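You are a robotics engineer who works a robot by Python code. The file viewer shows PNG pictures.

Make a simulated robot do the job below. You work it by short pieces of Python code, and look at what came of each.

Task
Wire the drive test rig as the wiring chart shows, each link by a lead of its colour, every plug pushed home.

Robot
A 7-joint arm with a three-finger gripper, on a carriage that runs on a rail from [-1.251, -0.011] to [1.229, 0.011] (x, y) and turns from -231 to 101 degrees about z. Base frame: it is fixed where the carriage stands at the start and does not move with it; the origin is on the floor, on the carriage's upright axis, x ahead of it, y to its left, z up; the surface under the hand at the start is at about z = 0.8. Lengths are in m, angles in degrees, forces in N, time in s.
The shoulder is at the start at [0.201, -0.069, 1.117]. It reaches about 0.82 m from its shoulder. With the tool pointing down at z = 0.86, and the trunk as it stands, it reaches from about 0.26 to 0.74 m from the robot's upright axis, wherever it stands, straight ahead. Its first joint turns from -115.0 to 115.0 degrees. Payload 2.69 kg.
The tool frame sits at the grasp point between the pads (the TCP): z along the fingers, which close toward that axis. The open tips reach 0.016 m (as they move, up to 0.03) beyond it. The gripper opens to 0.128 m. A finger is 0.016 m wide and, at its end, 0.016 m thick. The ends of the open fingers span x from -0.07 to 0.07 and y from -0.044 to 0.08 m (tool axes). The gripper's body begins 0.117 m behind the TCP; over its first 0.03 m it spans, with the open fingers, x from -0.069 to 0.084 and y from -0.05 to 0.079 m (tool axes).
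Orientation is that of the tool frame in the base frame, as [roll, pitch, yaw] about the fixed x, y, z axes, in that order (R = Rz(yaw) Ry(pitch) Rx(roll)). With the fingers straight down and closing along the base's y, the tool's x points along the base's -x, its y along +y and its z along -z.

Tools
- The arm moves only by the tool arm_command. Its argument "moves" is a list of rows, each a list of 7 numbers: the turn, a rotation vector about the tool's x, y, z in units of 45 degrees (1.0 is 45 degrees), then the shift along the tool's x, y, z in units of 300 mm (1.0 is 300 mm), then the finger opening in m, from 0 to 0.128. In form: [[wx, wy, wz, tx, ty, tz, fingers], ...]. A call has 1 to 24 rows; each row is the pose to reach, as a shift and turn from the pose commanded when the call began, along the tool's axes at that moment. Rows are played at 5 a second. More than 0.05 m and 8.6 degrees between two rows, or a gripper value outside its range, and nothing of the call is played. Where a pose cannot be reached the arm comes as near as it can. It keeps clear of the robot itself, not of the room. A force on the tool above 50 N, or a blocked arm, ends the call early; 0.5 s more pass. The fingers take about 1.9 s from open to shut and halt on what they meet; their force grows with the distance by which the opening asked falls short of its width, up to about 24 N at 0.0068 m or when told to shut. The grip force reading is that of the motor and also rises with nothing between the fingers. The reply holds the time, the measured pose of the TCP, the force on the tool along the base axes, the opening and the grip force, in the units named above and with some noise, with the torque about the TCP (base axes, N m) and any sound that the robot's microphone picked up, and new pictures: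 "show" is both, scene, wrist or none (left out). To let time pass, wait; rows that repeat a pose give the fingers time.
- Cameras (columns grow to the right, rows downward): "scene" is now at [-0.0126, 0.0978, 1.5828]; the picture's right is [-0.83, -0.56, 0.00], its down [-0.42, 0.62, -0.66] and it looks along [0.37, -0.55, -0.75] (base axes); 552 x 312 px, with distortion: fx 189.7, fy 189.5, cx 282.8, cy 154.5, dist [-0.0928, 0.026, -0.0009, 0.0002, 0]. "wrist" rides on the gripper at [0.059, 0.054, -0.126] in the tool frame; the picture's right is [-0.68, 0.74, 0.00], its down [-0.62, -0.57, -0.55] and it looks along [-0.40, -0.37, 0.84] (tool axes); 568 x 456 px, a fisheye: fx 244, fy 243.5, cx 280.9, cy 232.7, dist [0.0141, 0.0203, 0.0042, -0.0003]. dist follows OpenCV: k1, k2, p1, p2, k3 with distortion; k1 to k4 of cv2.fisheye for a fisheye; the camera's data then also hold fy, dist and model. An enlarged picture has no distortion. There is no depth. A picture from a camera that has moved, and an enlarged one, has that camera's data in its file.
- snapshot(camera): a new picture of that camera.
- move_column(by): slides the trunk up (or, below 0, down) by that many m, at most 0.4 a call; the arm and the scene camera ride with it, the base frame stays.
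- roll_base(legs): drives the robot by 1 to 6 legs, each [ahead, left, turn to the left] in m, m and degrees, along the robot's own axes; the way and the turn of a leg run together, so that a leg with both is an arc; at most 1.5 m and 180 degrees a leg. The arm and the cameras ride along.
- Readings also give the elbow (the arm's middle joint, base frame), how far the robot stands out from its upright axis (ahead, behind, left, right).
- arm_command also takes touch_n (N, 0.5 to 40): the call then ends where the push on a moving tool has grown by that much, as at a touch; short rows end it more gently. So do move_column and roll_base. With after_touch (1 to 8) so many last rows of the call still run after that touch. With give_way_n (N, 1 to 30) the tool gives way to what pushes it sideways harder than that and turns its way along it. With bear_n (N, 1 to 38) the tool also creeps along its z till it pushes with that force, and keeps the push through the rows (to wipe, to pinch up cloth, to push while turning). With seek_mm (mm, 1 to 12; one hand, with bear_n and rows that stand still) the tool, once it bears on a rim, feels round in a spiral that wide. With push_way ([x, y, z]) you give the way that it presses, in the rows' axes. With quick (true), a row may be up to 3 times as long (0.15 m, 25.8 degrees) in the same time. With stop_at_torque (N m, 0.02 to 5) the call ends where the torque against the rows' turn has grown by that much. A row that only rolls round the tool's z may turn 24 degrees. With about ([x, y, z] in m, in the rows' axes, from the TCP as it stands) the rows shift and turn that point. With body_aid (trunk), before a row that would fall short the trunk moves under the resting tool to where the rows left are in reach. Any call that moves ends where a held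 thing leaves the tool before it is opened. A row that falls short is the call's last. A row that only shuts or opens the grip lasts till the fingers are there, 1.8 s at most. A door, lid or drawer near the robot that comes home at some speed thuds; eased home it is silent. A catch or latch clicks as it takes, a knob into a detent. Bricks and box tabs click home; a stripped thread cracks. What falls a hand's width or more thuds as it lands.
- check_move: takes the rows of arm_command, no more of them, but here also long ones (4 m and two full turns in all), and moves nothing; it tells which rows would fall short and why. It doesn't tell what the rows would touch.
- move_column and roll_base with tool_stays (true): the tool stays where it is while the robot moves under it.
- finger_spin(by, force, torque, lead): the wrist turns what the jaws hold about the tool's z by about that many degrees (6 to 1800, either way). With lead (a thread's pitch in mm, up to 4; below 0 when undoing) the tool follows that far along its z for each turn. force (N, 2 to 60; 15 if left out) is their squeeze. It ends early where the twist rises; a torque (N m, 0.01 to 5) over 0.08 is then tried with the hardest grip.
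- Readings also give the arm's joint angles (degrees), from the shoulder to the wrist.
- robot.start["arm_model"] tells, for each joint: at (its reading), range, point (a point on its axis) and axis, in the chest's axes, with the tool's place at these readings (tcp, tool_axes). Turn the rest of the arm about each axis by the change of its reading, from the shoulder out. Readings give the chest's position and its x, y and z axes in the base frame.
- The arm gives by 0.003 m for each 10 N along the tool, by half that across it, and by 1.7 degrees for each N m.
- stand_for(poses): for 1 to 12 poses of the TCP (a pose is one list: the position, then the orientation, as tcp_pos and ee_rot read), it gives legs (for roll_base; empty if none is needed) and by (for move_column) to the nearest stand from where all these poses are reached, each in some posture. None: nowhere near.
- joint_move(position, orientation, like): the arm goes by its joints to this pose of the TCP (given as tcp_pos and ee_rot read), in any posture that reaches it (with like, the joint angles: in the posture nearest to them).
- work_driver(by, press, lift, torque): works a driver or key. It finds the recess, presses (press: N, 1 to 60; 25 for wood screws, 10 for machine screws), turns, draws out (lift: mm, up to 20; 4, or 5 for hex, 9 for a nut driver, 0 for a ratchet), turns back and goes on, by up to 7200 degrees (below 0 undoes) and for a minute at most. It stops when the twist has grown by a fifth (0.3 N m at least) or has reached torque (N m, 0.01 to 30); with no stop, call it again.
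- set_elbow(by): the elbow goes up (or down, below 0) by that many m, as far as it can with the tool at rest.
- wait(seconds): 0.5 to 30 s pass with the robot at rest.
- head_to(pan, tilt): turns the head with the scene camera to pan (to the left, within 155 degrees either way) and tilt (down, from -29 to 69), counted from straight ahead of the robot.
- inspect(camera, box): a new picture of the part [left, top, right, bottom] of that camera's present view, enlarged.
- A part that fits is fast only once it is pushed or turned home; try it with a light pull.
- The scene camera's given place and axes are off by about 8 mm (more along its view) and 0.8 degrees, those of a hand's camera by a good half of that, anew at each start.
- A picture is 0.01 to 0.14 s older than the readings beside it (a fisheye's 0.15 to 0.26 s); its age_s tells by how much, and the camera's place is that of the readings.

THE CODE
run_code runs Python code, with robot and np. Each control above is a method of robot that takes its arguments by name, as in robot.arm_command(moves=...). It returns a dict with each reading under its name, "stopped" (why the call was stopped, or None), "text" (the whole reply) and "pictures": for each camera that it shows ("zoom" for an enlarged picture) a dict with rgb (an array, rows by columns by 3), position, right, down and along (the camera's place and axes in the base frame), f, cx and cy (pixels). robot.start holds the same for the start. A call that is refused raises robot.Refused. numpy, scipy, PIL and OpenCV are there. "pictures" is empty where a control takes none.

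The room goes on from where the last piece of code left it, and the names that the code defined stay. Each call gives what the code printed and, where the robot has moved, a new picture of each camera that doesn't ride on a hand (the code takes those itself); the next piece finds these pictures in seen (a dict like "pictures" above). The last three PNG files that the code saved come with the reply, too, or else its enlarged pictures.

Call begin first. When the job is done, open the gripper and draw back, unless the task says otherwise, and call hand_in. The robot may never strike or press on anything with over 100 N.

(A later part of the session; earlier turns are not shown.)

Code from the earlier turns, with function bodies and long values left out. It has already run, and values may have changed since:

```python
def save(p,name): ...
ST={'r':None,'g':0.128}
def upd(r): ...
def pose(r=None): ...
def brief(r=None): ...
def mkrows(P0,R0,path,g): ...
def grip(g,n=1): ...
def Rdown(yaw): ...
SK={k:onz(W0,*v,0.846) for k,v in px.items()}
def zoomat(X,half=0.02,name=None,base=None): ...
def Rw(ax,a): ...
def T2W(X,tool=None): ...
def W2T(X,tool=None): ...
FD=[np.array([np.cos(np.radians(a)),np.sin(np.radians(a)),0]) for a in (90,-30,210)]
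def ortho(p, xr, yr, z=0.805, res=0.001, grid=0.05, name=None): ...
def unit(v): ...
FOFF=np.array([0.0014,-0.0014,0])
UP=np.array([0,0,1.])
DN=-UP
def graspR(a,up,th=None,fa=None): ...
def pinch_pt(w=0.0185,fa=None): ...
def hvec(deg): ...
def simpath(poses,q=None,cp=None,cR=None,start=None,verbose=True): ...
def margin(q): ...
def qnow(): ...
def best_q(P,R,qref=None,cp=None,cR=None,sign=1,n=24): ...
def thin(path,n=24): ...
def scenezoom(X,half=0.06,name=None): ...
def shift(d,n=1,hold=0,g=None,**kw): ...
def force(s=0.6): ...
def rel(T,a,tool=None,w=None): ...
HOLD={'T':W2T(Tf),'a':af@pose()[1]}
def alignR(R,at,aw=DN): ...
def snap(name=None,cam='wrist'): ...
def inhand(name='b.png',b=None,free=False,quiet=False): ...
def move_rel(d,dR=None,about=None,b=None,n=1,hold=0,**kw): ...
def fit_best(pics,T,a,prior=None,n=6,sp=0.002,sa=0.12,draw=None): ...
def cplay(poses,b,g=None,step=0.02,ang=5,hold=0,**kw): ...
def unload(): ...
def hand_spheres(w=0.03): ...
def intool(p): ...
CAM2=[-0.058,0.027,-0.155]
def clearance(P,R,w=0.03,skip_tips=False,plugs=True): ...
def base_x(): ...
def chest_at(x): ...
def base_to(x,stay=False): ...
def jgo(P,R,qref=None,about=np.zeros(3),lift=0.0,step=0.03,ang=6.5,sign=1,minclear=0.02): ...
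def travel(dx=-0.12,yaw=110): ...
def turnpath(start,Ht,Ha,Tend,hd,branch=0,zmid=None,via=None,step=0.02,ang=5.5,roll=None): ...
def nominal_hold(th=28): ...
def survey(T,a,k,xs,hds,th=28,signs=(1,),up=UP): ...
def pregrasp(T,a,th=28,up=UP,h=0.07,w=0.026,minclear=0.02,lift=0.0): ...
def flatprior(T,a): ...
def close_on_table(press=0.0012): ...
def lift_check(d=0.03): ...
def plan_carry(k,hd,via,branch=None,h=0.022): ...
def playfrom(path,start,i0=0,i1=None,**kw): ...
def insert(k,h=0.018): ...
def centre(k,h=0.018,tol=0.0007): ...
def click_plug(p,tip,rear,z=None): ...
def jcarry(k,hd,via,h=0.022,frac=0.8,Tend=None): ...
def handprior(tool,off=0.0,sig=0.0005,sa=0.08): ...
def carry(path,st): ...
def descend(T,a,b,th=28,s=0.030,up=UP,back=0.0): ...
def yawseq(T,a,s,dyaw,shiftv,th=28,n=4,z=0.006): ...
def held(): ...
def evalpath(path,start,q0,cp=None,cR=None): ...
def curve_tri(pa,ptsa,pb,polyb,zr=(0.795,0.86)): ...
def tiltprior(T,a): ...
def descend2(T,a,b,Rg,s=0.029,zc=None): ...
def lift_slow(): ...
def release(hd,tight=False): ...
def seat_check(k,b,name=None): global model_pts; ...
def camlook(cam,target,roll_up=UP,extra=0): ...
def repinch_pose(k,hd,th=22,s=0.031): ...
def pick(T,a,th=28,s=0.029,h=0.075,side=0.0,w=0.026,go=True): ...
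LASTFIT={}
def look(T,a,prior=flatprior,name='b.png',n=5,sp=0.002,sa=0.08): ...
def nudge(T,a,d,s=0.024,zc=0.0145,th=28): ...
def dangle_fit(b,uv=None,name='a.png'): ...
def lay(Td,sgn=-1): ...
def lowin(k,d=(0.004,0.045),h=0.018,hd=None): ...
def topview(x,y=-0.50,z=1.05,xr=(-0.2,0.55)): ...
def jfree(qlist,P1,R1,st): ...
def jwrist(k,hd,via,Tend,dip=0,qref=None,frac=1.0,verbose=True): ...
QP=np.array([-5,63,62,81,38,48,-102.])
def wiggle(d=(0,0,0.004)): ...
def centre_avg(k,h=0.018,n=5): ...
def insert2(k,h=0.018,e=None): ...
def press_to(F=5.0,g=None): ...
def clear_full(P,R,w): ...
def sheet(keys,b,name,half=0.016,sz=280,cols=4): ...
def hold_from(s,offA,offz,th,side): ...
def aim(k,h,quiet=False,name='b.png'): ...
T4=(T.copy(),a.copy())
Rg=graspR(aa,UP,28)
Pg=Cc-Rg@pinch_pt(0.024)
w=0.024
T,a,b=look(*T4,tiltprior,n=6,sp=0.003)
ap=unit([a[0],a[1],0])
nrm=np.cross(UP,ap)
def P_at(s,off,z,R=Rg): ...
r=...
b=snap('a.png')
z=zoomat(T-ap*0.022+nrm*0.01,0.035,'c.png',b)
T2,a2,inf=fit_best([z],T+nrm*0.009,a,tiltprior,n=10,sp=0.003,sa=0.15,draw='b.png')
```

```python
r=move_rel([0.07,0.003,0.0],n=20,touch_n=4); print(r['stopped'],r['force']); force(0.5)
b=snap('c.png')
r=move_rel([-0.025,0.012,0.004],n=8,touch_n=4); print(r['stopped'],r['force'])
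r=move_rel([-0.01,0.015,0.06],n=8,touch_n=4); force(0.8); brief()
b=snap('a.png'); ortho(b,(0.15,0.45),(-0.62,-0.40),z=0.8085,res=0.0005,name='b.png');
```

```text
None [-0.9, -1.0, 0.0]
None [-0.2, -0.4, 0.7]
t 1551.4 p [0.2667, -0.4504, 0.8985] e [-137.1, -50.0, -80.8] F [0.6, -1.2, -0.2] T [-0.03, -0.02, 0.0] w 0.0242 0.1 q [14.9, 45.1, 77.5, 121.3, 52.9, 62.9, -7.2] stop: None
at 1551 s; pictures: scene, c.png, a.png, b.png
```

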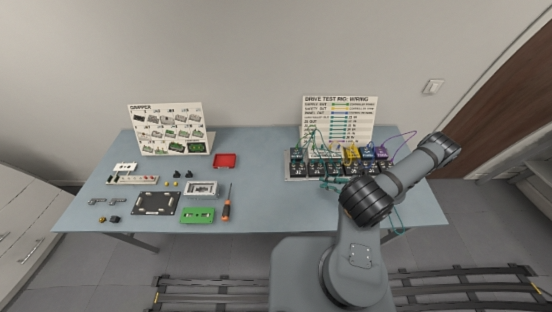

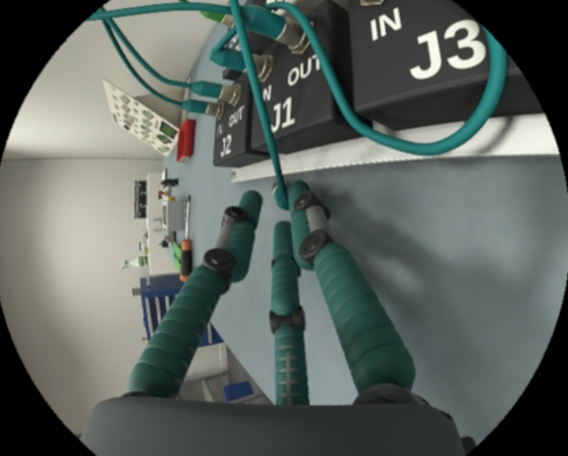

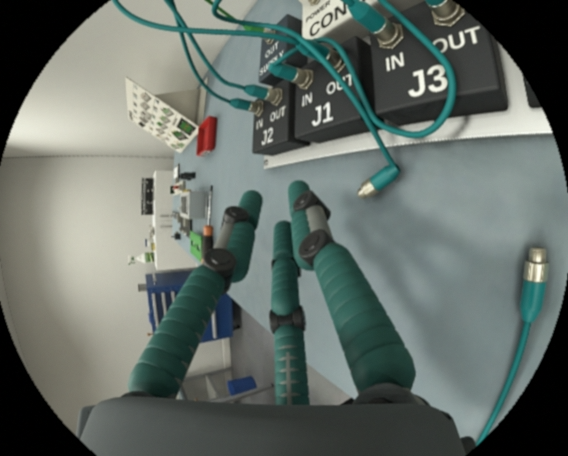

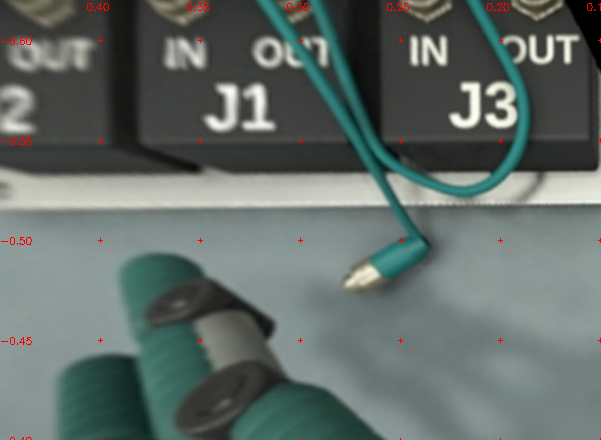

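```python
T,a=click_plug(b,(360,193),(399,169)); T,a,b=look(T,a,tiltprior,n=8,sp=0.003)
ap=unit([a[0],a[1],0]); hp_=np.degrees(np.arctan2(ap[1],ap[0])); print(hp_)
for hdg in (hp_,hp_-15,hp_-30):
  for th in (45,52,60):
    Rg=graspR(hvec(hdg),UP,th); Cc=T-ap*0.024; Cc[2]=0.8105; Pg=Cc-Rg@pinch_pt(0.026)
    q=best_q(Pg,Rg,n=10)
    print(round(hdg),th,clearance(Pg,Rg,0.026,True),'cam',np.round(T2W(CAM2,(Pg,Rg)),3),'pad',np.round(T2W(FOFF+FD[0]*0.021+[0,0,0.023],(Pg,Rg)),3),None if q is None else (np.round(q),round(margin(q))))
```

```text
plug [ 0.2747 -0.4765  0.8078] [ 0.8565  0.516  -0.0128] {'n': 92, 'inl': 88, 'med': 0.03} moved [-0.4  1.7 -0.7]
31.068949041143572
31 45 (np.float64(-0.002088085417805705), 'rig') cam [ 0.11  -0.57   0.897] pad [ 0.264 -0.504  0.81 ] (array([15., 11., 86., 64., -1., 84., 22.]), 62)
31 52 (np.float64(0.004136867958201892), 'rig') cam [ 0.12  -0.563  0.917] pad [ 0.264 -0.504  0.81 ] (array([13., 11., 79., 79.,  5., 68., 26.]), 58)
31 60 (np.float64(0.010629749568898752), 'rig') cam [ 0.134 -0.555  0.937] pad [ 0.264 -0.504  0.81 ] (array([12.,  9., 72., 92., 12., 51., 30.]), 41)
16 45 (np.float64(0.0035091127442342957), 'rig') cam [ 0.094 -0.53   0.897] pad [ 0.259 -0.506  0.81 ] (array([12., 21., 82., 77., 11., 72., 25.]), 62)
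16 52 (np.float64(0.008398006590379994), 'rig') cam [ 0.106 -0.526  0.917] pad [ 0.259 -0.506  0.81 ] (array([14., 15., 76., 89., 19., 58., 28.]), 48)
16 60 (np.float64(0.013825450745695436), 'rig') cam [ 0.121 -0.522  0.937] pad [ 0.259 -0.506  0.81 ] (array([ 12.,  14.,  70., 100.,  26.,  44.,  31.]), 34)
1 45 (np.float64(0.013645027031535167), 'rig') cam [ 0.089 -0.487  0.897] pad [ 0.255 -0.507  0.81 ] (array([16., 21., 79., 92., 29., 60., 23.]), 50)
1 52 (np.float64(0.016226572699902714), 'rig') cam [ 0.101 -0.487  0.917] pad [ 0.255 -0.507  0.81 ] (array([ 14.,  20.,  73., 101.,  36.,  49.,  25.]), 39)
1 60 (np.float64(0.019524615533982877), 'rig') cam [ 0.117 -0.486  0.937] pad [ 0.255 -0.507  0.81 ] (array([ 11.,  19.,  68., 109.,  44.,  37.,  26.]), 27)
at 1551 s; pictures: b.png
```

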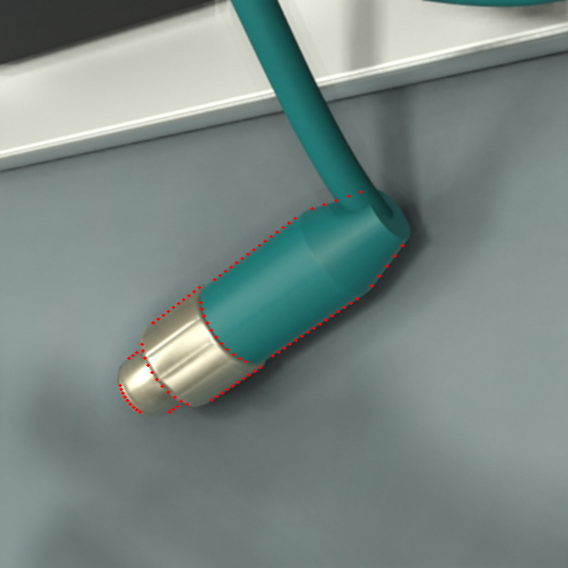

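```python
grip(0.026); w=0.026
Rg=graspR(hvec(17),UP,55); Cc=T-ap*0.024; Cc[2]=0.8105; Pg=Cc-Rg@pinch_pt(w)
jgo(Pg+[0.01,0.02,0.07],Rg); force(0.6); brief()
T,a,b=look(T,a,tiltprior,n=6,sp=0.002,name='a.png')
if LASTFIT['inl']>60:
    ap=unit([a[0],a[1],0]); Cc=T-ap*0.024; Cc[2]=0.8105; Pg=Cc-Rg@pinch_pt(w)
    r=cplay([(Pg+[0.008,0.004,0.035],Rg),(Pg+[0.002,0,0.014],Rg)],b,step=0.006,touch_n=3)
    r=move_rel([-0.001,0,-0.018],n=12,touch_n=3.5); print(r['stopped'] and 'touch'); force(0.5); brief()
    b=snap('c.png'); z=zoomat(T-a*0.022,0.03,None,b)
    T2,a2,inf=fit_best([z],T,a,tiltprior,n=5,sp=0.001,sa=0.06,draw='b.png')
    print(rel(T2,a2,b['tool']),inf,'pinch z',round(T2W(pinch_pt(w),b['tool'])[2],4))
    HOLD['T']=W2T(T2,b['tool']); HOLD['a']=a2@b['tool'][1]
```

```text
jgo n 9 q [ 11.  17.  59. 108.  20.  53.  29.] err 0.0001 margin 27 clear (np.float64(0.053), 'rig', 8) ymin -0.471
t 1555.0 p [0.2585, -0.4707, 0.9049] e [-160.8, -29.8, -18.3] F [-0.8, 0.7, 0.0] T [-0.01, 0.04, 0.0] w 0.0261 0.0 q [11.1, 17.5, 59.0, 107.5, 19.7, 53.2, 28.8] stop: None
plug [ 0.2748 -0.476   0.8067] [ 0.8443  0.5338 -0.0464] {'n': 97, 'inl': 92, 'med': 0.042} moved [ 0.1  0.4 -1.1]
touch
t 1561.3 p [0.2505, -0.4914, 0.8342] e [-160.8, -29.6, -17.9] F [0.0, 0.1, 0.5] T [0.01, 0.0, 0.0] w 0.0261 0.1 q [11.9, 15.4, 73.5, 92.9, 20.1, 53.0, 29.4] stop: None
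pinch 22.5 mm from tip, axis offset (A,side,z) [-1.1 -1.6  1. ] mm, theta 55.1, side angle -11.4 {'n': 54, 'inl': 52, 'med': 0.03} pinch z 0.8108
at 1561 s; pictures: scene, a.png, c.png, b.png
```

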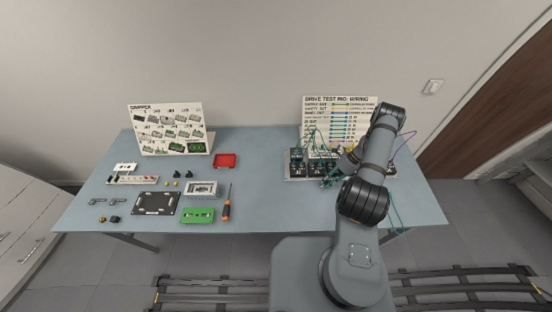

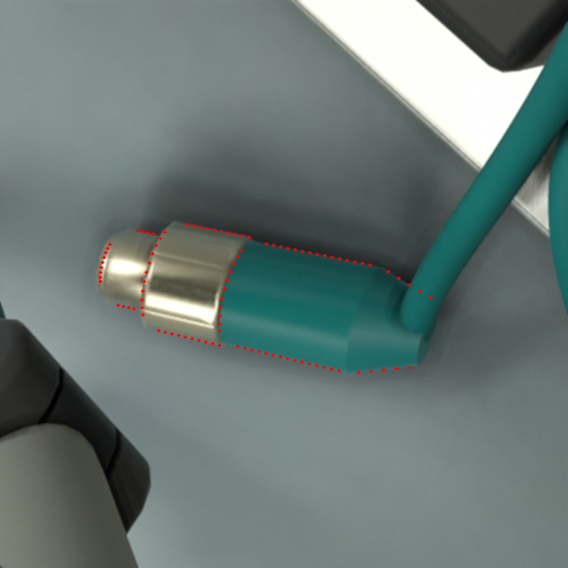

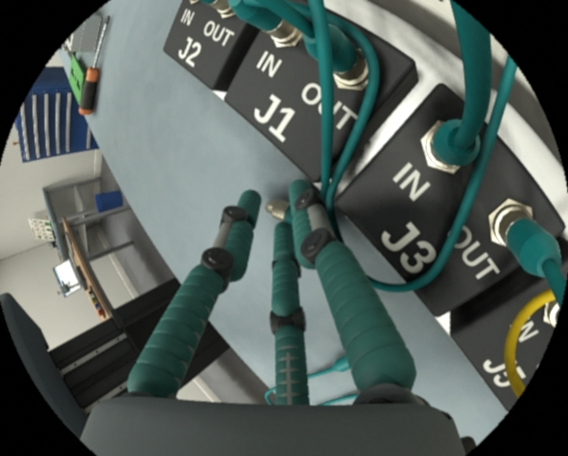

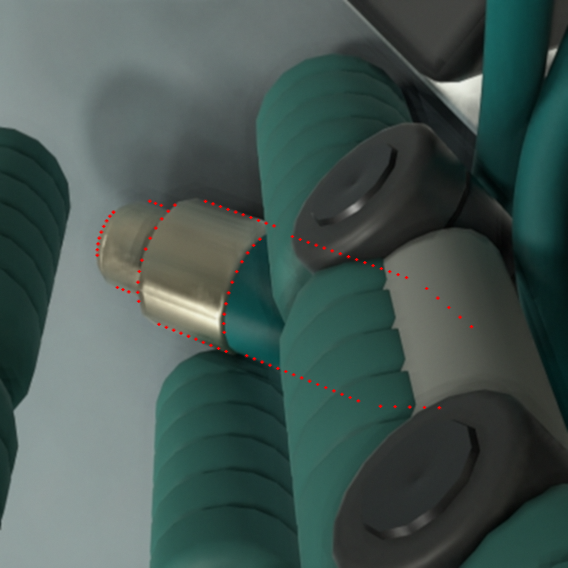

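```python
ap=unit([a2[0],a2[1],0])
move_rel(UP*0.001); move_rel(-ap*0.0045,n=3); r=move_rel([0,0,-0.003],n=3,touch_n=3.5); force(0.5)
b=snap(); z=zoomat(T2-a2*0.022,0.03,None,b)
T2,a2,inf=fit_best([z],T2,a2,tiltprior,n=5,sp=0.002,sa=0.06,draw='a.png')
print(rel(T2,a2,b['tool']),inf,'pinch z',round(T2W(pinch_pt(w),b['tool'])[2],4))
HOLD['T']=W2T(T2,b['tool']); HOLD['a']=a2@b['tool'][1]
close_on_table(0.0015); b=lift_slow()
if b is not None: save(b,'c.png')
```

```text
pinch 28.8 mm from tip, axis offset (A,side,z) [-2.1 -0.8  3.8] mm, theta 61.4, side angle 0.7 {'n': 24, 'inl': 22, 'med': 0.053} pinch z 0.8103
closed 0.0191 22.7 [-1.2, 0.7, 5.2]
t 1570.8 p [0.2465, -0.4916, 0.8614] e [-160.7, -29.5, -18.0] F [0.2, 0.8, -1.2] T [0.06, -0.02, -0.04] w 0.0191 23.0 q [12.3, 15.3, 68.8, 95.5, 18.0, 55.1, 30.5] stop: None
pinch 29.5 mm from tip, axis offset (A,side,z) [-2.  -0.1  2.4] mm, theta 50.2, side angle -2.2 {'n': 25, 'inl': 21, 'med': 0.085}
at 1571 s; pictures: scene, a.png, b.png, c.png
```

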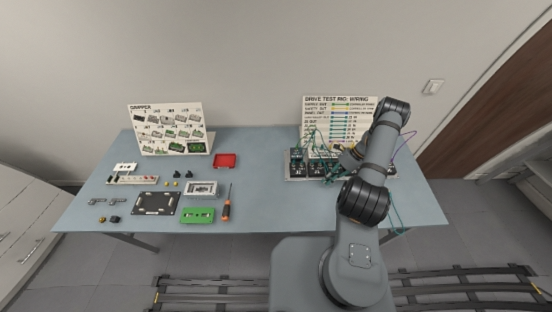

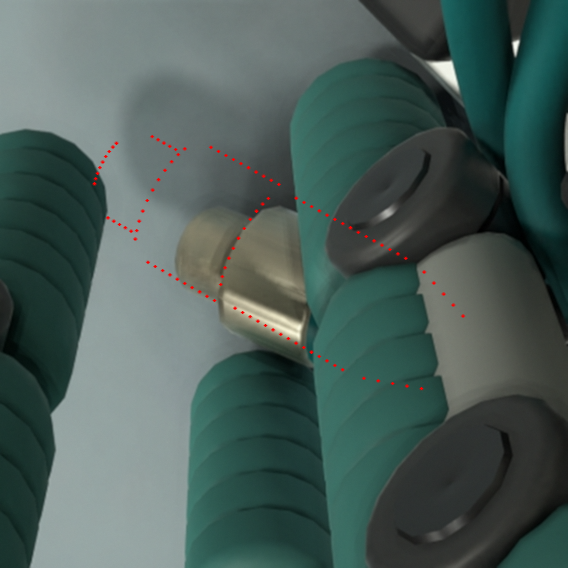

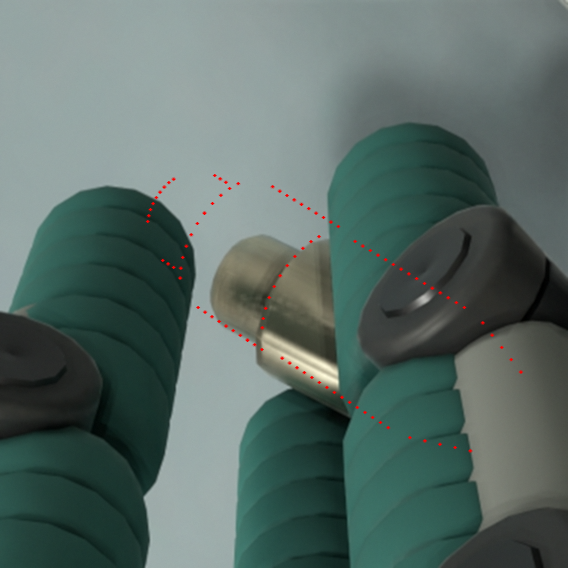

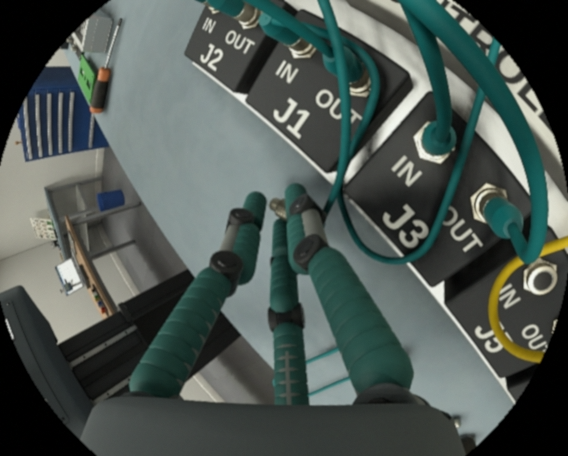

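```python
b=snap(); P0,R0=b['tool']; C0=T2W(pinch_pt(0.019),b['tool'])
R1=Rw(UP,14)@R0; C1=np.array([0.262,-0.480,0.817])
cplay([(C1+UP*0.015-R1@pinch_pt(0.019),R1),(C1-R1@pinch_pt(0.019),R1)],b,step=0.006,touch_n=4)
r=move_rel([0,0,-0.009],n=8,touch_n=3); print(r['stopped'] and 'touch',r['force'])
grip(0.03); force(0.5)
move_rel([0.012,0.006,0.02],n=5); move_rel([0.0,0.012,0.05],n=5); grip(0.026); force(0.8); brief()
b=snap('a.png'); ortho(b,(0.15,0.40),(-0.60,-0.40),z=0.8085,res=0.0005,name='b.png');
```

```text
None [0.1, 1.0, 0.8]
t 1579.7 p [0.2708, -0.4671, 0.9036] e [-160.4, -29.5, -4.0] F [0.2, -0.5, -0.3] T [0.01, 0.03, 0.03] w 0.0263 0.0 q [10.4, 11.9, 60.5, 102.3, 9.9, 58.2, 27.9] stop: None
at 1580 s; pictures: scene, a.png, b.png
```

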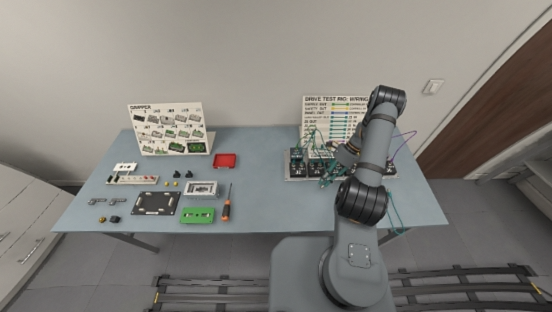

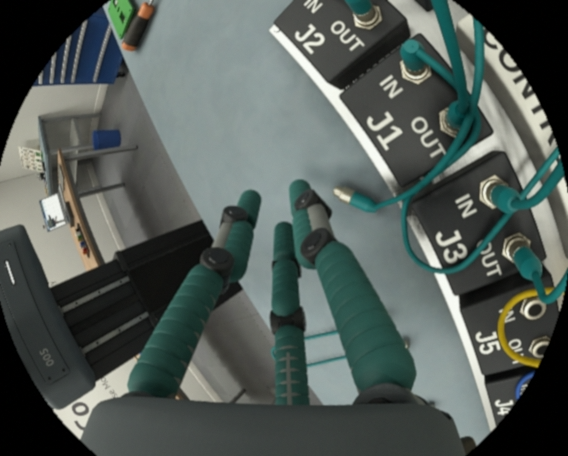

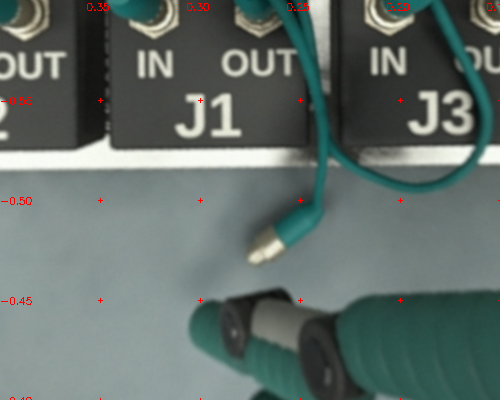

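```python
T,a=click_plug(b,(335,191),(376,208)); T,a,b=look(T,a,tiltprior,n=8,sp=0.003,name=None)
z1=zoomat(T-a*0.044+[0,-0.015,0.015],0.045,'a.png',b)
ap=unit([a[0],a[1],0]); hp_=np.degrees(np.arctan2(ap[1],ap[0])); print(hp_)
Rg=graspR(hvec(hp_-5),UP,60); Cc=T-ap*0.026; Cc[2]=0.8105; Pg=Cc-Rg@pinch_pt(w); print(clearance(Pg,Rg,w,True),T2W(CAM2,(Pg,Rg)))
jgo(Pg+[0.045,0.02,0.06],Rg); force(0.6)
b=snap('c.png'); z2=zoomat(T-a*0.044+[0,-0.015,0.015],0.045,'b.png',b)
```

```text
plug [ 0.2737 -0.4705  0.8065] [ 0.7848  0.6172 -0.0559] {'n': 101, 'inl': 94, 'med': 0.033} moved [-0.4 -0.5 -2. ]
38.18590784385176
(np.float64(0.011380786840562606), 'rig') [ 0.136  -0.5572  0.9371]
jgo n 1 q [  6.  12.  59. 108.  15.  48.  30.] err 0.0 margin 38 clear (np.float64(0.052), 'rig', 0) ymin -0.469
at 1581 s; pictures: scene, a.png, c.png, b.png
```

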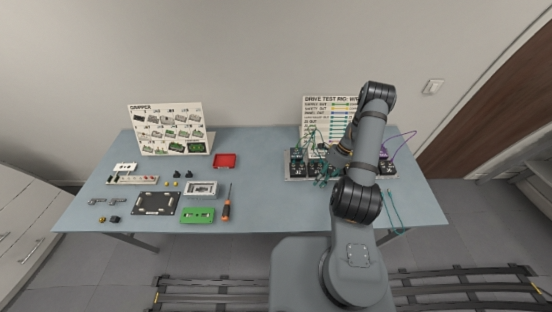

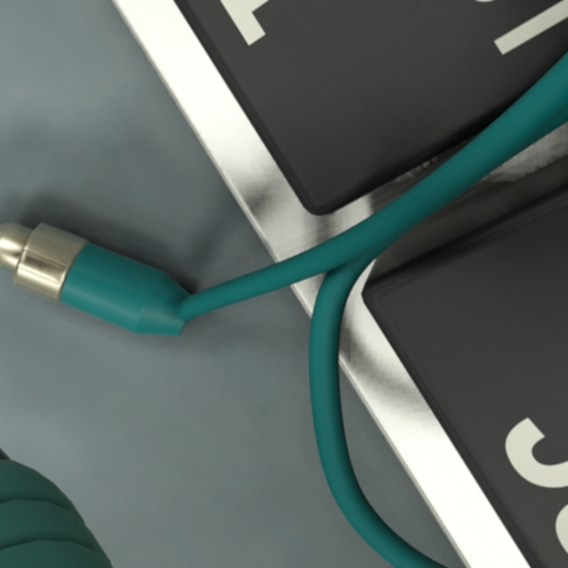

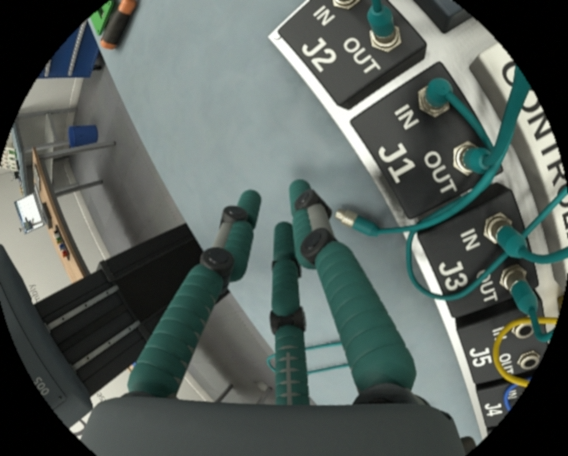

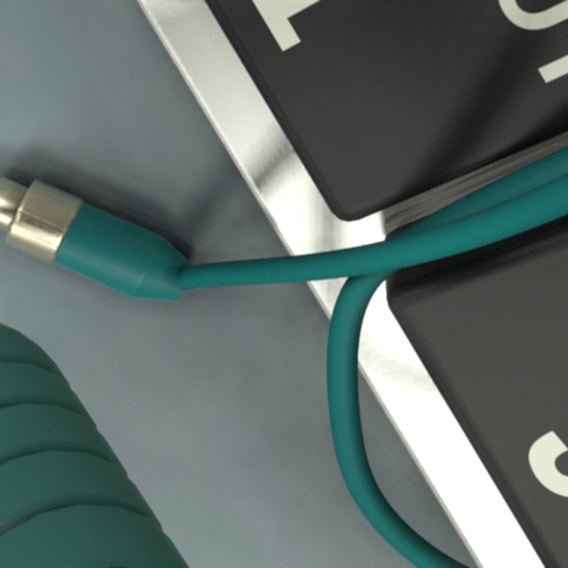

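```python
cab=curve_tri(z1,[(190,307),(240,290),(290,272),(340,252),(400,217),(470,160)],z2,[(180,277),(240,272),(300,268),(360,260),(420,246),(490,220),(560,190)],zr=(0.80,0.93))
cabd=np.vstack([np.linspace(cab[i],cab[i+1],6) for i in range(len(cab)-1)])
def finger_gap(P,R,w,pts):
    S=hand_spheres(w)[:24].reshape(3,8,4); g=[]
    for f in S:
        ff=np.vstack([np.linspace(f[i],f[i+1],5) for i in range(7)]); C_=ff[:,:3]@R.T+P
        g.append((np.linalg.norm(C_[:,None]-pts[None],axis=2)-ff[:,3:4]-0.0028).min())
    return np.round(np.array(g)*1e3,1)
for dh in (-10,0,8):
  for th in (55,60):
    for s in (0.023,0.026):
        Rg=graspR(hvec(hp_+dh),UP,th); Cc=T-ap*s; Cc[2]=0.8105; Pg=Cc-Rg@pinch_pt(w)
        print(dh,th,s,finger_gap(Pg,Rg,w,cabd[3:]),np.round(clearance(Pg,Rg,w,True)[0],3))
```

```text
(190, 307) [ 0.2414 -0.5     0.8117] 0.0
(240, 290) [ 0.241  -0.5125  0.8226] 0.2
(290, 272) [ 0.241  -0.5236  0.8335] 0.1
(340, 252) [ 0.2411 -0.5328  0.8409] 0.2
(400, 217) [ 0.2427 -0.5433  0.85  ] 0.1
(470, 160) [ 0.2465 -0.5545  0.8613] 0.4
-10 55 0.023 [-2.5 37.2 23.4] 0.009
-10 55 0.026 [-4.9 34.6 22. ] 0.008
-10 60 0.023 [ 0.2 38.7 24.1] 0.013
-10 60 0.026 [-2.3 36.  22.5] 0.012
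0 55 0.023 [ 0.7 37.9 20.2] 0.007
0 55 0.026 [-1.8 35.4 19.2] 0.007
0 60 0.023 [ 3.7 39.5 21.1] 0.012
0 60 0.026 [ 1.1 36.8 19.9] 0.011
8 55 0.023 [ 3.4 38.2 17.4] 0.007
8 55 0.026 [ 1.2 35.7 16.6] 0.006
8 60 0.023 [ 6.9 39.9 18.5] 0.011
8 60 0.026 [ 4.3 37.3 17.6] 0.01
at 1581 s; pictures: none, as the robot has not moved
```

```python
T,a,b=look(T,a,tiltprior,n=4,sp=0.001,name=None)
ap=unit([a[0],a[1],0])
Rg=graspR(hvec(hp_+3),UP,60); Cc=T-ap*0.025; Cc[2]=0.8105; Pg=Cc-Rg@pinch_pt(w)
r=cplay([(Pg+ap*0.012+UP*0.04,Rg),(Pg+ap*0.002+UP*0.014,Rg)],b,step=0.006,touch_n=3)
r=move_rel(-ap*0.002-UP*0.018,n=12,touch_n=3.5); print(r['stopped'] and 'touch'); force(0.5); brief()
b=snap('c.png'); z=zoomat(T-a*0.022,0.03,None,b)
T2,a2,inf=fit_best([z],T,a,tiltprior,n=5,sp=0.001,sa=0.06,draw='b.png')
print(rel(T2,a2,b['tool']),inf,'pinch z',round(T2W(pinch_pt(w),b['tool'])[2],4))
HOLD['T']=W2T(T2,b['tool']); HOLD['a']=a2@b['tool'][1]
```

```text
plug [ 0.2741 -0.4711  0.8078] [ 0.7947  0.6069 -0.0089] {'n': 103, 'inl': 96, 'med': 0.043} moved [ 0.4 -0.5  1.3]
touch
t 1587.5 p [0.2517, -0.4877, 0.835] e [-163.7, -25.5, 7.6] F [0.1, 0.0, 0.4] T [0.03, 0.01, -0.02] w 0.0263 0.0 q [10.0, 8.9, 72.7, 88.4, 4.3, 55.2, 27.8] stop: None
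pinch 25.5 mm from tip, axis offset (A,side,z) [-0.1  1.   0. ] mm, theta 56.4, side angle 2.4 {'n': 64, 'inl': 58, 'med': 0.047} pinch z 0.8097
at 1587 s; pictures: scene, c.png, b.png
```

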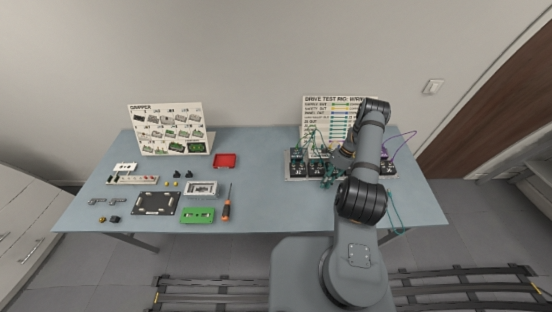

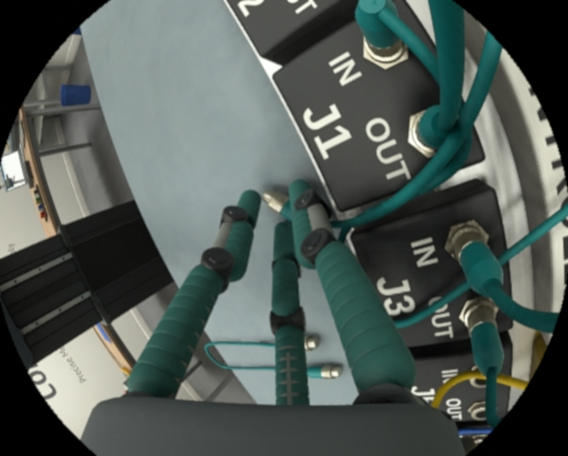

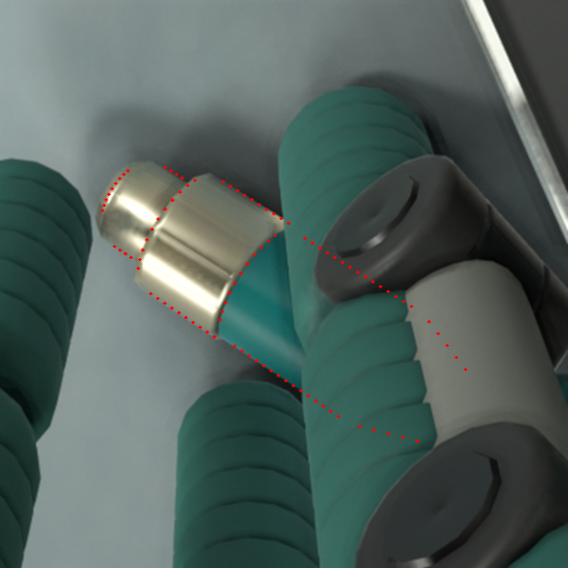

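```python
close_on_table(0.0012); b=lift_slow()
if b is not None:
    b=snap(); st=b['tool']; Cp=np.array([0.36,-0.45,0.8105])
    seq=[]
    R1=graspR(hvec(-8),UP,58); seq=[(Cp+UP*0.025-R1@pinch_pt(),R1),(Cp+UP*0.008-R1@pinch_pt(),R1)]
    for th in (50,42,34,24):
        R=graspR(hvec(-8),UP,th); seq.append((Cp-R@pinch_pt(),R))
    qs,w_=simpath(seq,start=st); print([np.round(clearance(P,R,0.0185,True)[0],3) for P,R in seq])
```

```text
closed 0.0179 22.8 [0.4, -0.2, 2.8]
t 1592.7 p [0.2521, -0.4885, 0.8613] e [-163.9, -25.6, 7.4] F [-0.8, -0.7, -0.5] T [-0.01, -0.02, -0.01] w 0.0179 23.4 q [9.9, 8.9, 68.0, 91.5, 3.5, 57.0, 27.9] stop: None
pinch 24.9 mm from tip, axis offset (A,side,z) [-0.7  0.1  1.1] mm, theta 57.8, side angle 0.2 {'n': 35, 'inl': 35, 'med': 0.05}
[-15.  47.  64. 127.  74.  34.   1.] 0.0
[-16.  48.  67. 125.  76.  33.  -1.] 0.0
[ -9.  44.  74. 120.  67.  41.  -1.] 0.0
[ -2.  40.  80. 114.  58.  49.  -0.] 0.0
[  4.  36.  86. 107.  49.  58.   1.] 0.0
[11. 31. 95. 95. 39. 71.  1.] 0.0
[np.float64(0.073), np.float64(0.06), np.float64(0.046), np.float64(0.04), np.float64(0.032), np.float64(0.005)]
at 1593 s; pictures: scene, b.png
```

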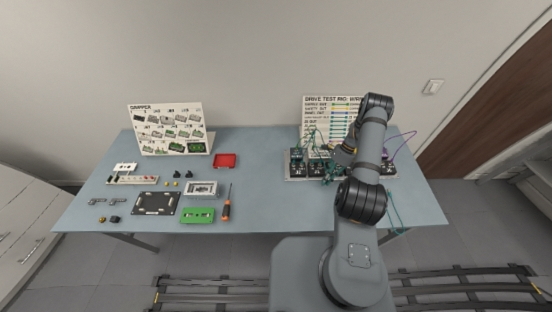

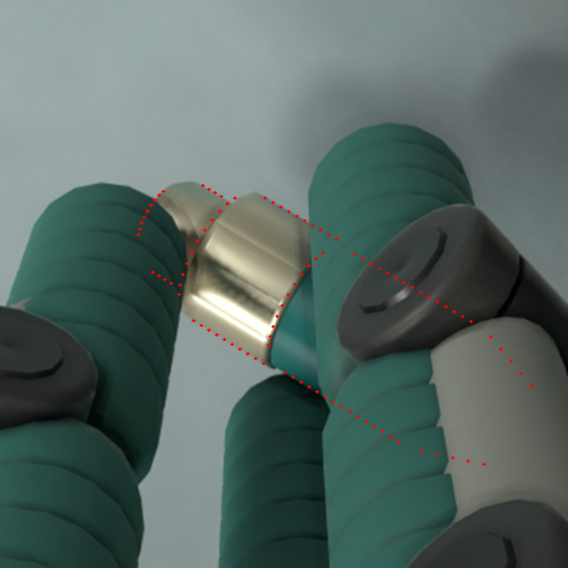

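```python
Cp=np.array([0.36,-0.44,0.8105]); HD=-15
R1=graspR(hvec(HD),UP,57)
R=graspR(hvec(HD),UP,24); print(clearance(Cp-R@pinch_pt(),R,0.0185,True))
r=cplay([(Cp+UP*0.03-R1@pinch_pt(),R1),(Cp+UP*0.007-R1@pinch_pt(),R1)],b,step=0.01,touch_n=5)
r=move_rel([0,0,-0.011],n=8,touch_n=3); print(r['stopped'] and 'touch'); print(press_to(4))
axp=np.cross(UP,hvec(HD))
def pitch(d):
    r=move_rel([0,0,0],Rw(axp,-d),pinch_pt(),n=4,hold=1); f,_=force(0.5); print('pitch',d,f,ST['r']['torque'],r['gripper_width'],'slant',round(np.degrees(np.arcsin(-pose()[1][2,2])),1))
pitch(8); T,a,inf=inhand('a.png'); print(a)
pitch(8); T,a,inf=inhand('b.png'); print(a)
```

```text
(np.float64(0.0048115842556108145), 'table')
touch
[-0.4 -0.1  6. ]
pitch 8 [-0.3 -0.2  9.9] [0.02, -0.04, -0.02] 0.0179 slant 49.2
pinch 24.8 mm from tip, axis offset (A,side,z) [-0.6 -0.1  0.8] mm, theta 51.8, side angle 0.8 {'n': 34, 'inl': 32, 'med': 0.024}
[ 0.9615 -0.2706  0.0479]
pitch 8 [-2.5 -0.6 10.1] [0.01, 0.0, 0.0] 0.0179 slant 41.3
pinch 25.2 mm from tip, axis offset (A,side,z) [-0.7 -0.2  0.7] mm, theta 47.0, side angle -0.0 {'n': 39, 'inl': 37, 'med': 0.022}
[ 0.9603 -0.26    0.1013]
at 1607 s; pictures: scene, a.png, b.png
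```

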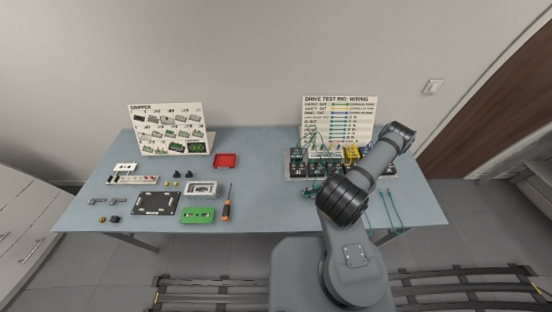

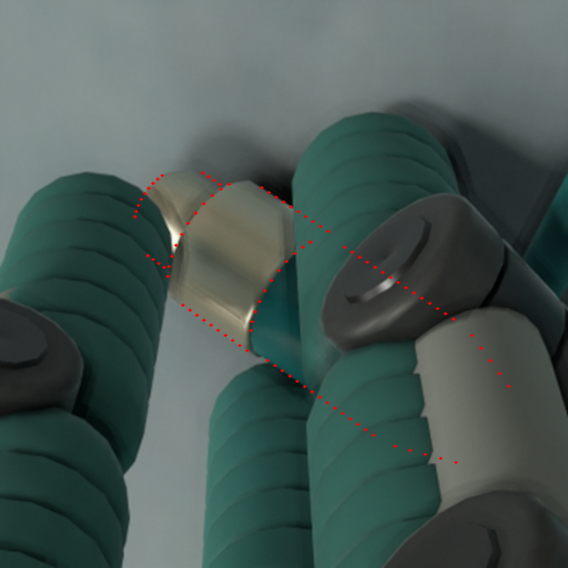

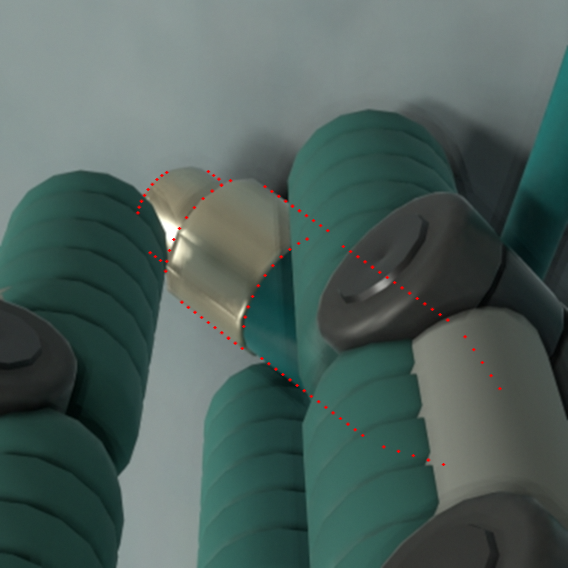

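```python
pitch(7); pitch(7); T,a,inf=inhand('a.png'); print(a)
upd(robot.wait(seconds=4)); T,a,inf=inhand('b.png'); print(a); brief(); print(clearance(*ST['b']['tool'],0.0185,True)); save(ST['b'],'c.png')
```

```text
pitch 7 [-1.5 -1.6  8.9] [-0.02, -0.01, -0.02] 0.0179 slant 34.1
pitch 7 [-1.5  0.1  9.3] [-0.06, -0.03, -0.04] 0.0179 slant 27.0
pinch 25.3 mm from tip, axis offset (A,side,z) [-0.2 -0.1  0.2] mm, theta 36.6, side angle -0.2 {'n': 44, 'inl': 43, 'med': 0.015}
[ 0.952  -0.2559  0.168 ]
pinch 25.3 mm from tip, axis offset (A,side,z) [-0.2 -0.2  0.1] mm, theta 36.3, side angle -0.2 {'n': 44, 'inl': 43, 'med': 0.016}
[ 0.9525 -0.257   0.1632]
t 1616.7 p [0.3426, -0.4351, 0.8281] e [-135.4, -50.4, -67.2] F [-1.4, -0.8, 9.1] T [-0.09, -0.02, -0.05] w 0.0179 22.6 q [4.3, 45.8, 92.5, 104.7, 45.9, 63.2, -4.1] stop: None
(np.float64(0.013028411399849584), 'table')
at 1617 s; pictures: scene, a.png, b.png, c.png
```

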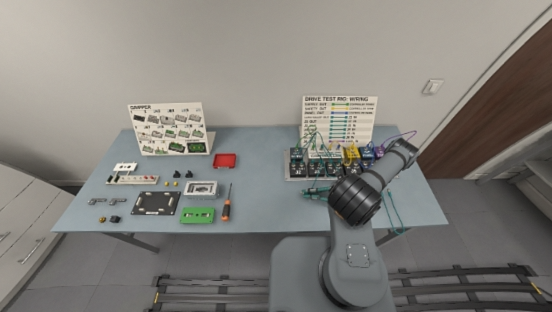

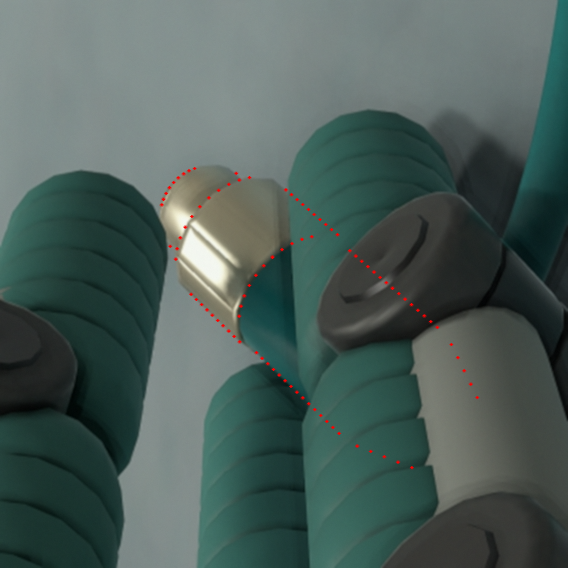

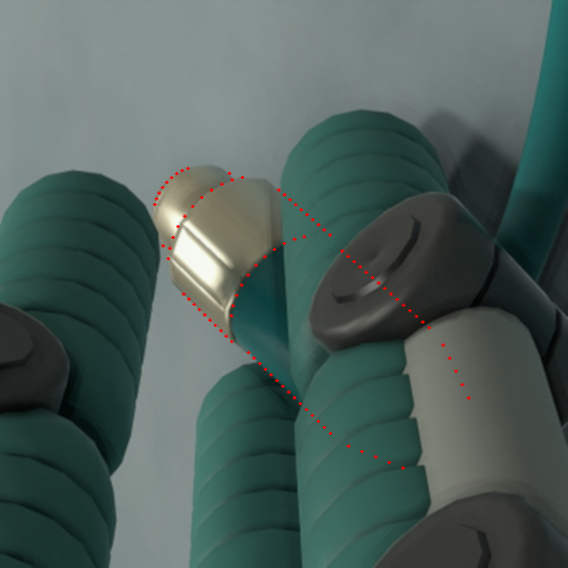

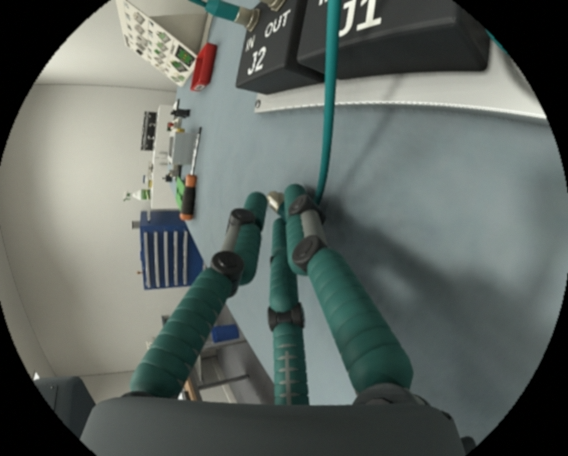

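```python
shift([0,0,0.008],n=4); shift([0,0,0.03],n=4); force(0.5); T,a,inf=inhand('b.png')
b=ST['b']; st=b['tool']
m,path=jwrist('J4IN',-70,[[0.35,-0.43,0.95],[0.25,-0.41,1.02],[0.14,-0.41,1.02]],[0.04,-0.46,0.97],qref=QP)
n1=len(path)//2
if m>12:
    print(robot.check_move(moves=mkrows(*st,thin(path[:n1]),0.0))['text'][:120])
    playfrom(path,st,0,n1); force(0.5); brief(); b=snap('a.png'); scenezoom([0.2,-0.58,0.93],0.2,'c.png')
```

```text
pinch 25.3 mm from tip, axis offset (A,side,z) [-0.1 -0.1  0.1] mm, theta 36.0, side angle -0.4 {'n': 44, 'inl': 43, 'med': 0.022}
hd -70 dip 0 margin 0 n 32 clear (np.float64(0.055), 'table', 0) [  -2.   78.   40.  114.   39.   54. -127.]
  plug axis [[1.0, -0.2, 0.2], [1.0, -0.2, 0.1], [0.9, -0.4, -0.1], [0.7, -0.1, -0.7], [0.4, -0.0, -0.9], [-0.0, 0.0, -1.0]]
at 1620 s; pictures: scene, b.png
```

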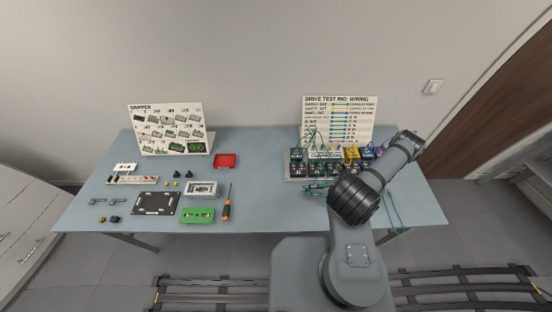

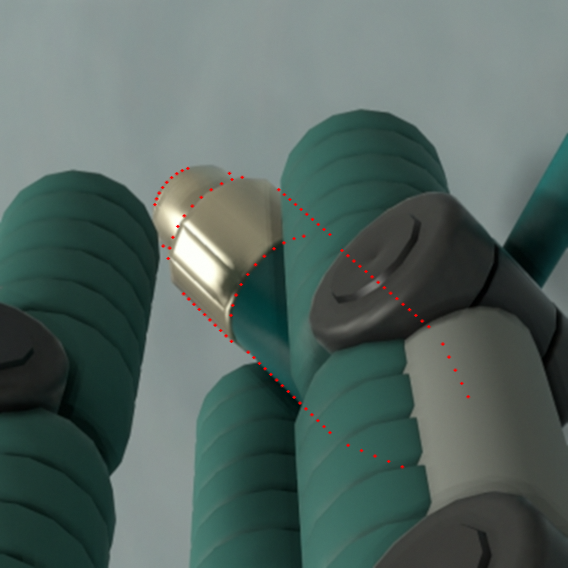

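```python
m,qs=evalpath(path,st,qnow()); print(np.round(np.array(qs)[::5]))
for via,end in (([[0.35,-0.47,0.94],[0.26,-0.47,0.99],[0.14,-0.46,1.0]],[0.04,-0.48,0.97]),([[0.33,-0.46,0.92],[0.2,-0.45,0.97],[0.10,-0.45,0.99]],[0.03,-0.48,0.97])):
    m,path=jwrist('J4IN',-70,via,end,qref=QP); print(np.round(np.array(evalpath(path,st,qnow())[1])[::5]))
```

```text
[[   3.   49.   82.  116.   45.   63.   -9.]
 [   4.   63.   65.  133.   41.   62.  -32.]
 [  12.   79.   55.  142.   35.   63.  -53.]
 [   9.   87.   43.  147.   37.   62.  -65.]
 [   5.   87.   34.  146.   38.   61.  -71.]
 [   2.   87.   28.  142.   38.   59.  -82.]
 [  -0.   85.   28.  133.   39.   57.  -99.]
 [  -2.   81.   35.  123.   39.   55. -114.]]
hd -70 dip 0 margin 15 n 28 clear (np.float64(0.051), 'table', 0) [  -3.   77.   41.  111.   40.   54. -124.]
  plug axis [[1.0, -0.2, 0.1], [1.0, 0.0, -0.1], [0.9, 0.1, -0.4], [0.7, 0.0, -0.7], [0.3, 0.0, -1.0], [-0.0, 0.0, -1.0]]
[[   2.   48.   81.  114.   45.   63.   -8.]
 [  -2.   53.   64.  123.   43.   62.  -25.]
 [  -3.   60.   51.  129.   42.   61.  -41.]
 [  -4.   70.   38.  132.   40.   60.  -63.]
 [  -4.   77.   33.  129.   40.   58.  -87.]
 [  -4.   78.   37.  119.   40.   55. -109.]]
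hd -70 dip 0 margin 18 n 28 clear (np.float64(0.05), 'table', 0) [  -3.   77.   42.  108.   38.   55. -123.]
  plug axis [[1.0, -0.2, 0.1], [1.0, -0.1, -0.0], [0.9, -0.0, -0.4], [0.7, -0.0, -0.7], [0.3, 0.0, -1.0], [-0.0, 0.0, -1.0]]
[[   3.   49.   82.  115.   45.   63.   -9.]
 [   1.   58.   64.  124.   42.   62.  -31.]
 [   2.   70.   52.  128.   40.   61.  -55.]
 [  -0.   76.   42.  128.   39.   60.  -75.]
 [  -2.   80.   36.  123.   38.   58.  -95.]
 [  -3.   78.   40.  112.   38.   56. -116.]]
at 1620 s; pictures: none, as the robot has not moved
```

```python
b=snap(); st=b['tool']
m,path=jwrist('J4IN',-70,[[0.35,-0.47,0.94],[0.26,-0.465,0.99],[0.14,-0.455,1.01]],[0.04,-0.48,0.97],qref=QP)
n1=int(len(path)*0.62)
c=robot.check_move(moves=mkrows(*st,thin(path[:n1]),0.0))['text']; print(c[:100])
if m>12 and 'every row' in c:
    playfrom(path,st,0,n1); force(0.8); brief(); b=snap('a.png'); scenezoom([0.2,-0.58,0.93],0.2,'c.png')
```

```text
hd -70 dip 0 margin 14 n 29 clear (np.float64(0.051), 'table', 0) [  -3.   77.   41.  111.   40.   54. -124.]
  plug axis [[1.0, -0.2, 0.1], [1.0, 0.1, -0.1], [0.9, 0.0, -0.4], [0.6, 0.0, -0.8], [0.3, 0.0, -0.9], [-0.0, 0.0, -1.0]]
every row is in reach
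t 1624.9 p [0.1718, -0.4413, 1.0346] e [137.1, -7.7, 30.3] F [-0.2, 0.1, -0.5] T [0.02, -0.02, 0.02] w 0.0179 22.9 q [-3.9, 76.8, 33.4, 132.5, 40.2, 58.7, -77.5] stop: None
at 1625 s; pictures: scene, a.png, c.png
```

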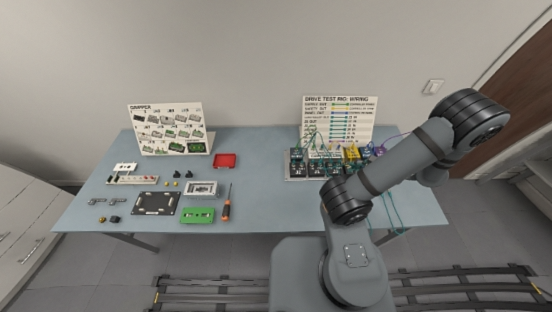

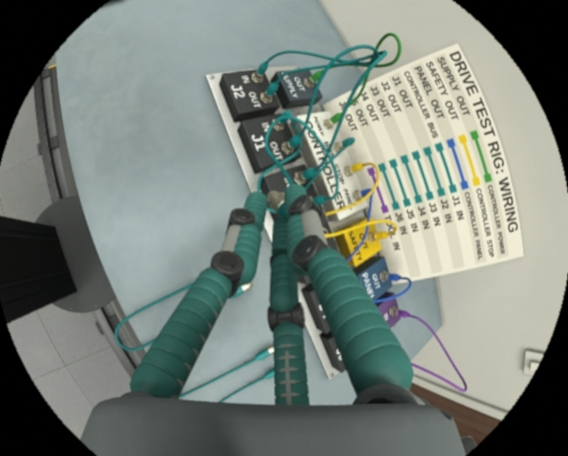

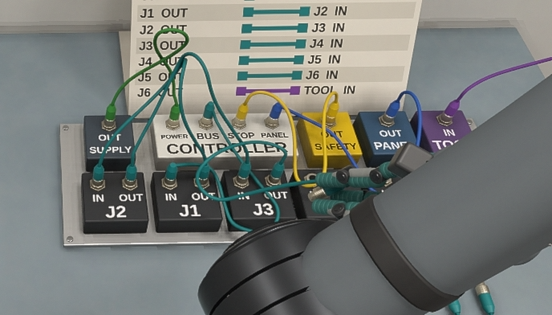

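```python
c=robot.check_move(moves=mkrows(*path[n1-1],thin(path[n1:]),0.0))['text']; print(c[:100])
if 'every row' in c:
    playfrom(path,st,n1); force(0.6); T,a,inf=inhand(None)
    R=alignR(graspR(DN,-hvec(-75)),HOLD['a'])
    cplay([(SK['J4IN']+[0,0.02,0.075]-R@HOLD['T'],R)],ST['b'],step=0.012,touch_n=5); force(0.8); brief()
    b=snap('a.png'); zoomat(SK['J4IN']+[0,0,0.02],0.07,'b.png',b); scenezoom([0.1,-0.58,0.90],0.17,'c.png')
```

```text
every row is in reach
pinch 25.2 mm from tip, axis offset (A,side,z) [-0.2 -0.1  0.2] mm, theta 37.1, side angle 0.6 {'n': 44, 'inl': 42, 'med': 0.015}
t 1634.2 p [0.0163, -0.5555, 0.9631] e [159.9, 32.1, 69.4] F [0.4, -0.3, -0.6] T [0.01, -0.03, -0.03] w 0.0179 22.7 q [-7.3, 69.4, 54.1, 97.7, 54.4, 46.4, -117.6] stop: None
at 1634 s; pictures: scene, a.png, b.png, c.png
```

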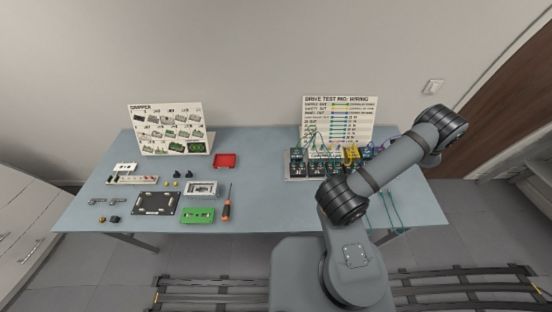

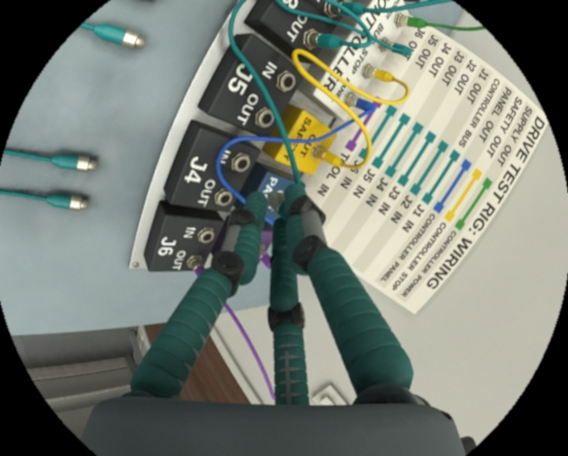

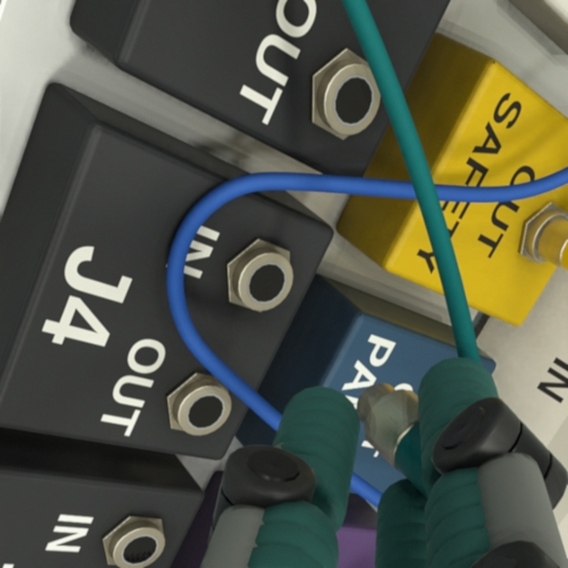

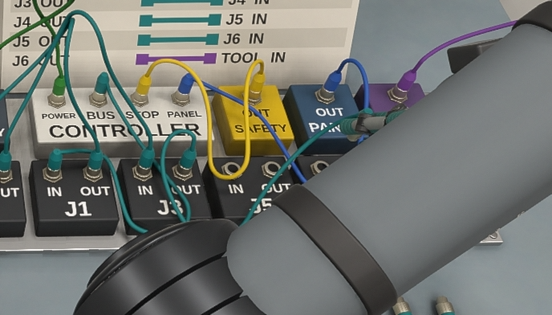

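```python
b=snap(); z1=zoomat(SK['J4IN']+[0,0,0.01],0.06,'a.png',b)
move_rel([-0.045,0.02,-0.01],n=5); force(0.8)
b=snap('c.png'); z2=zoomat(SK['J4IN']+[0,0,0.01],0.06,'b.png',b)
```

```text
at 1636 s; pictures: scene, a.png, c.png, b.png
```

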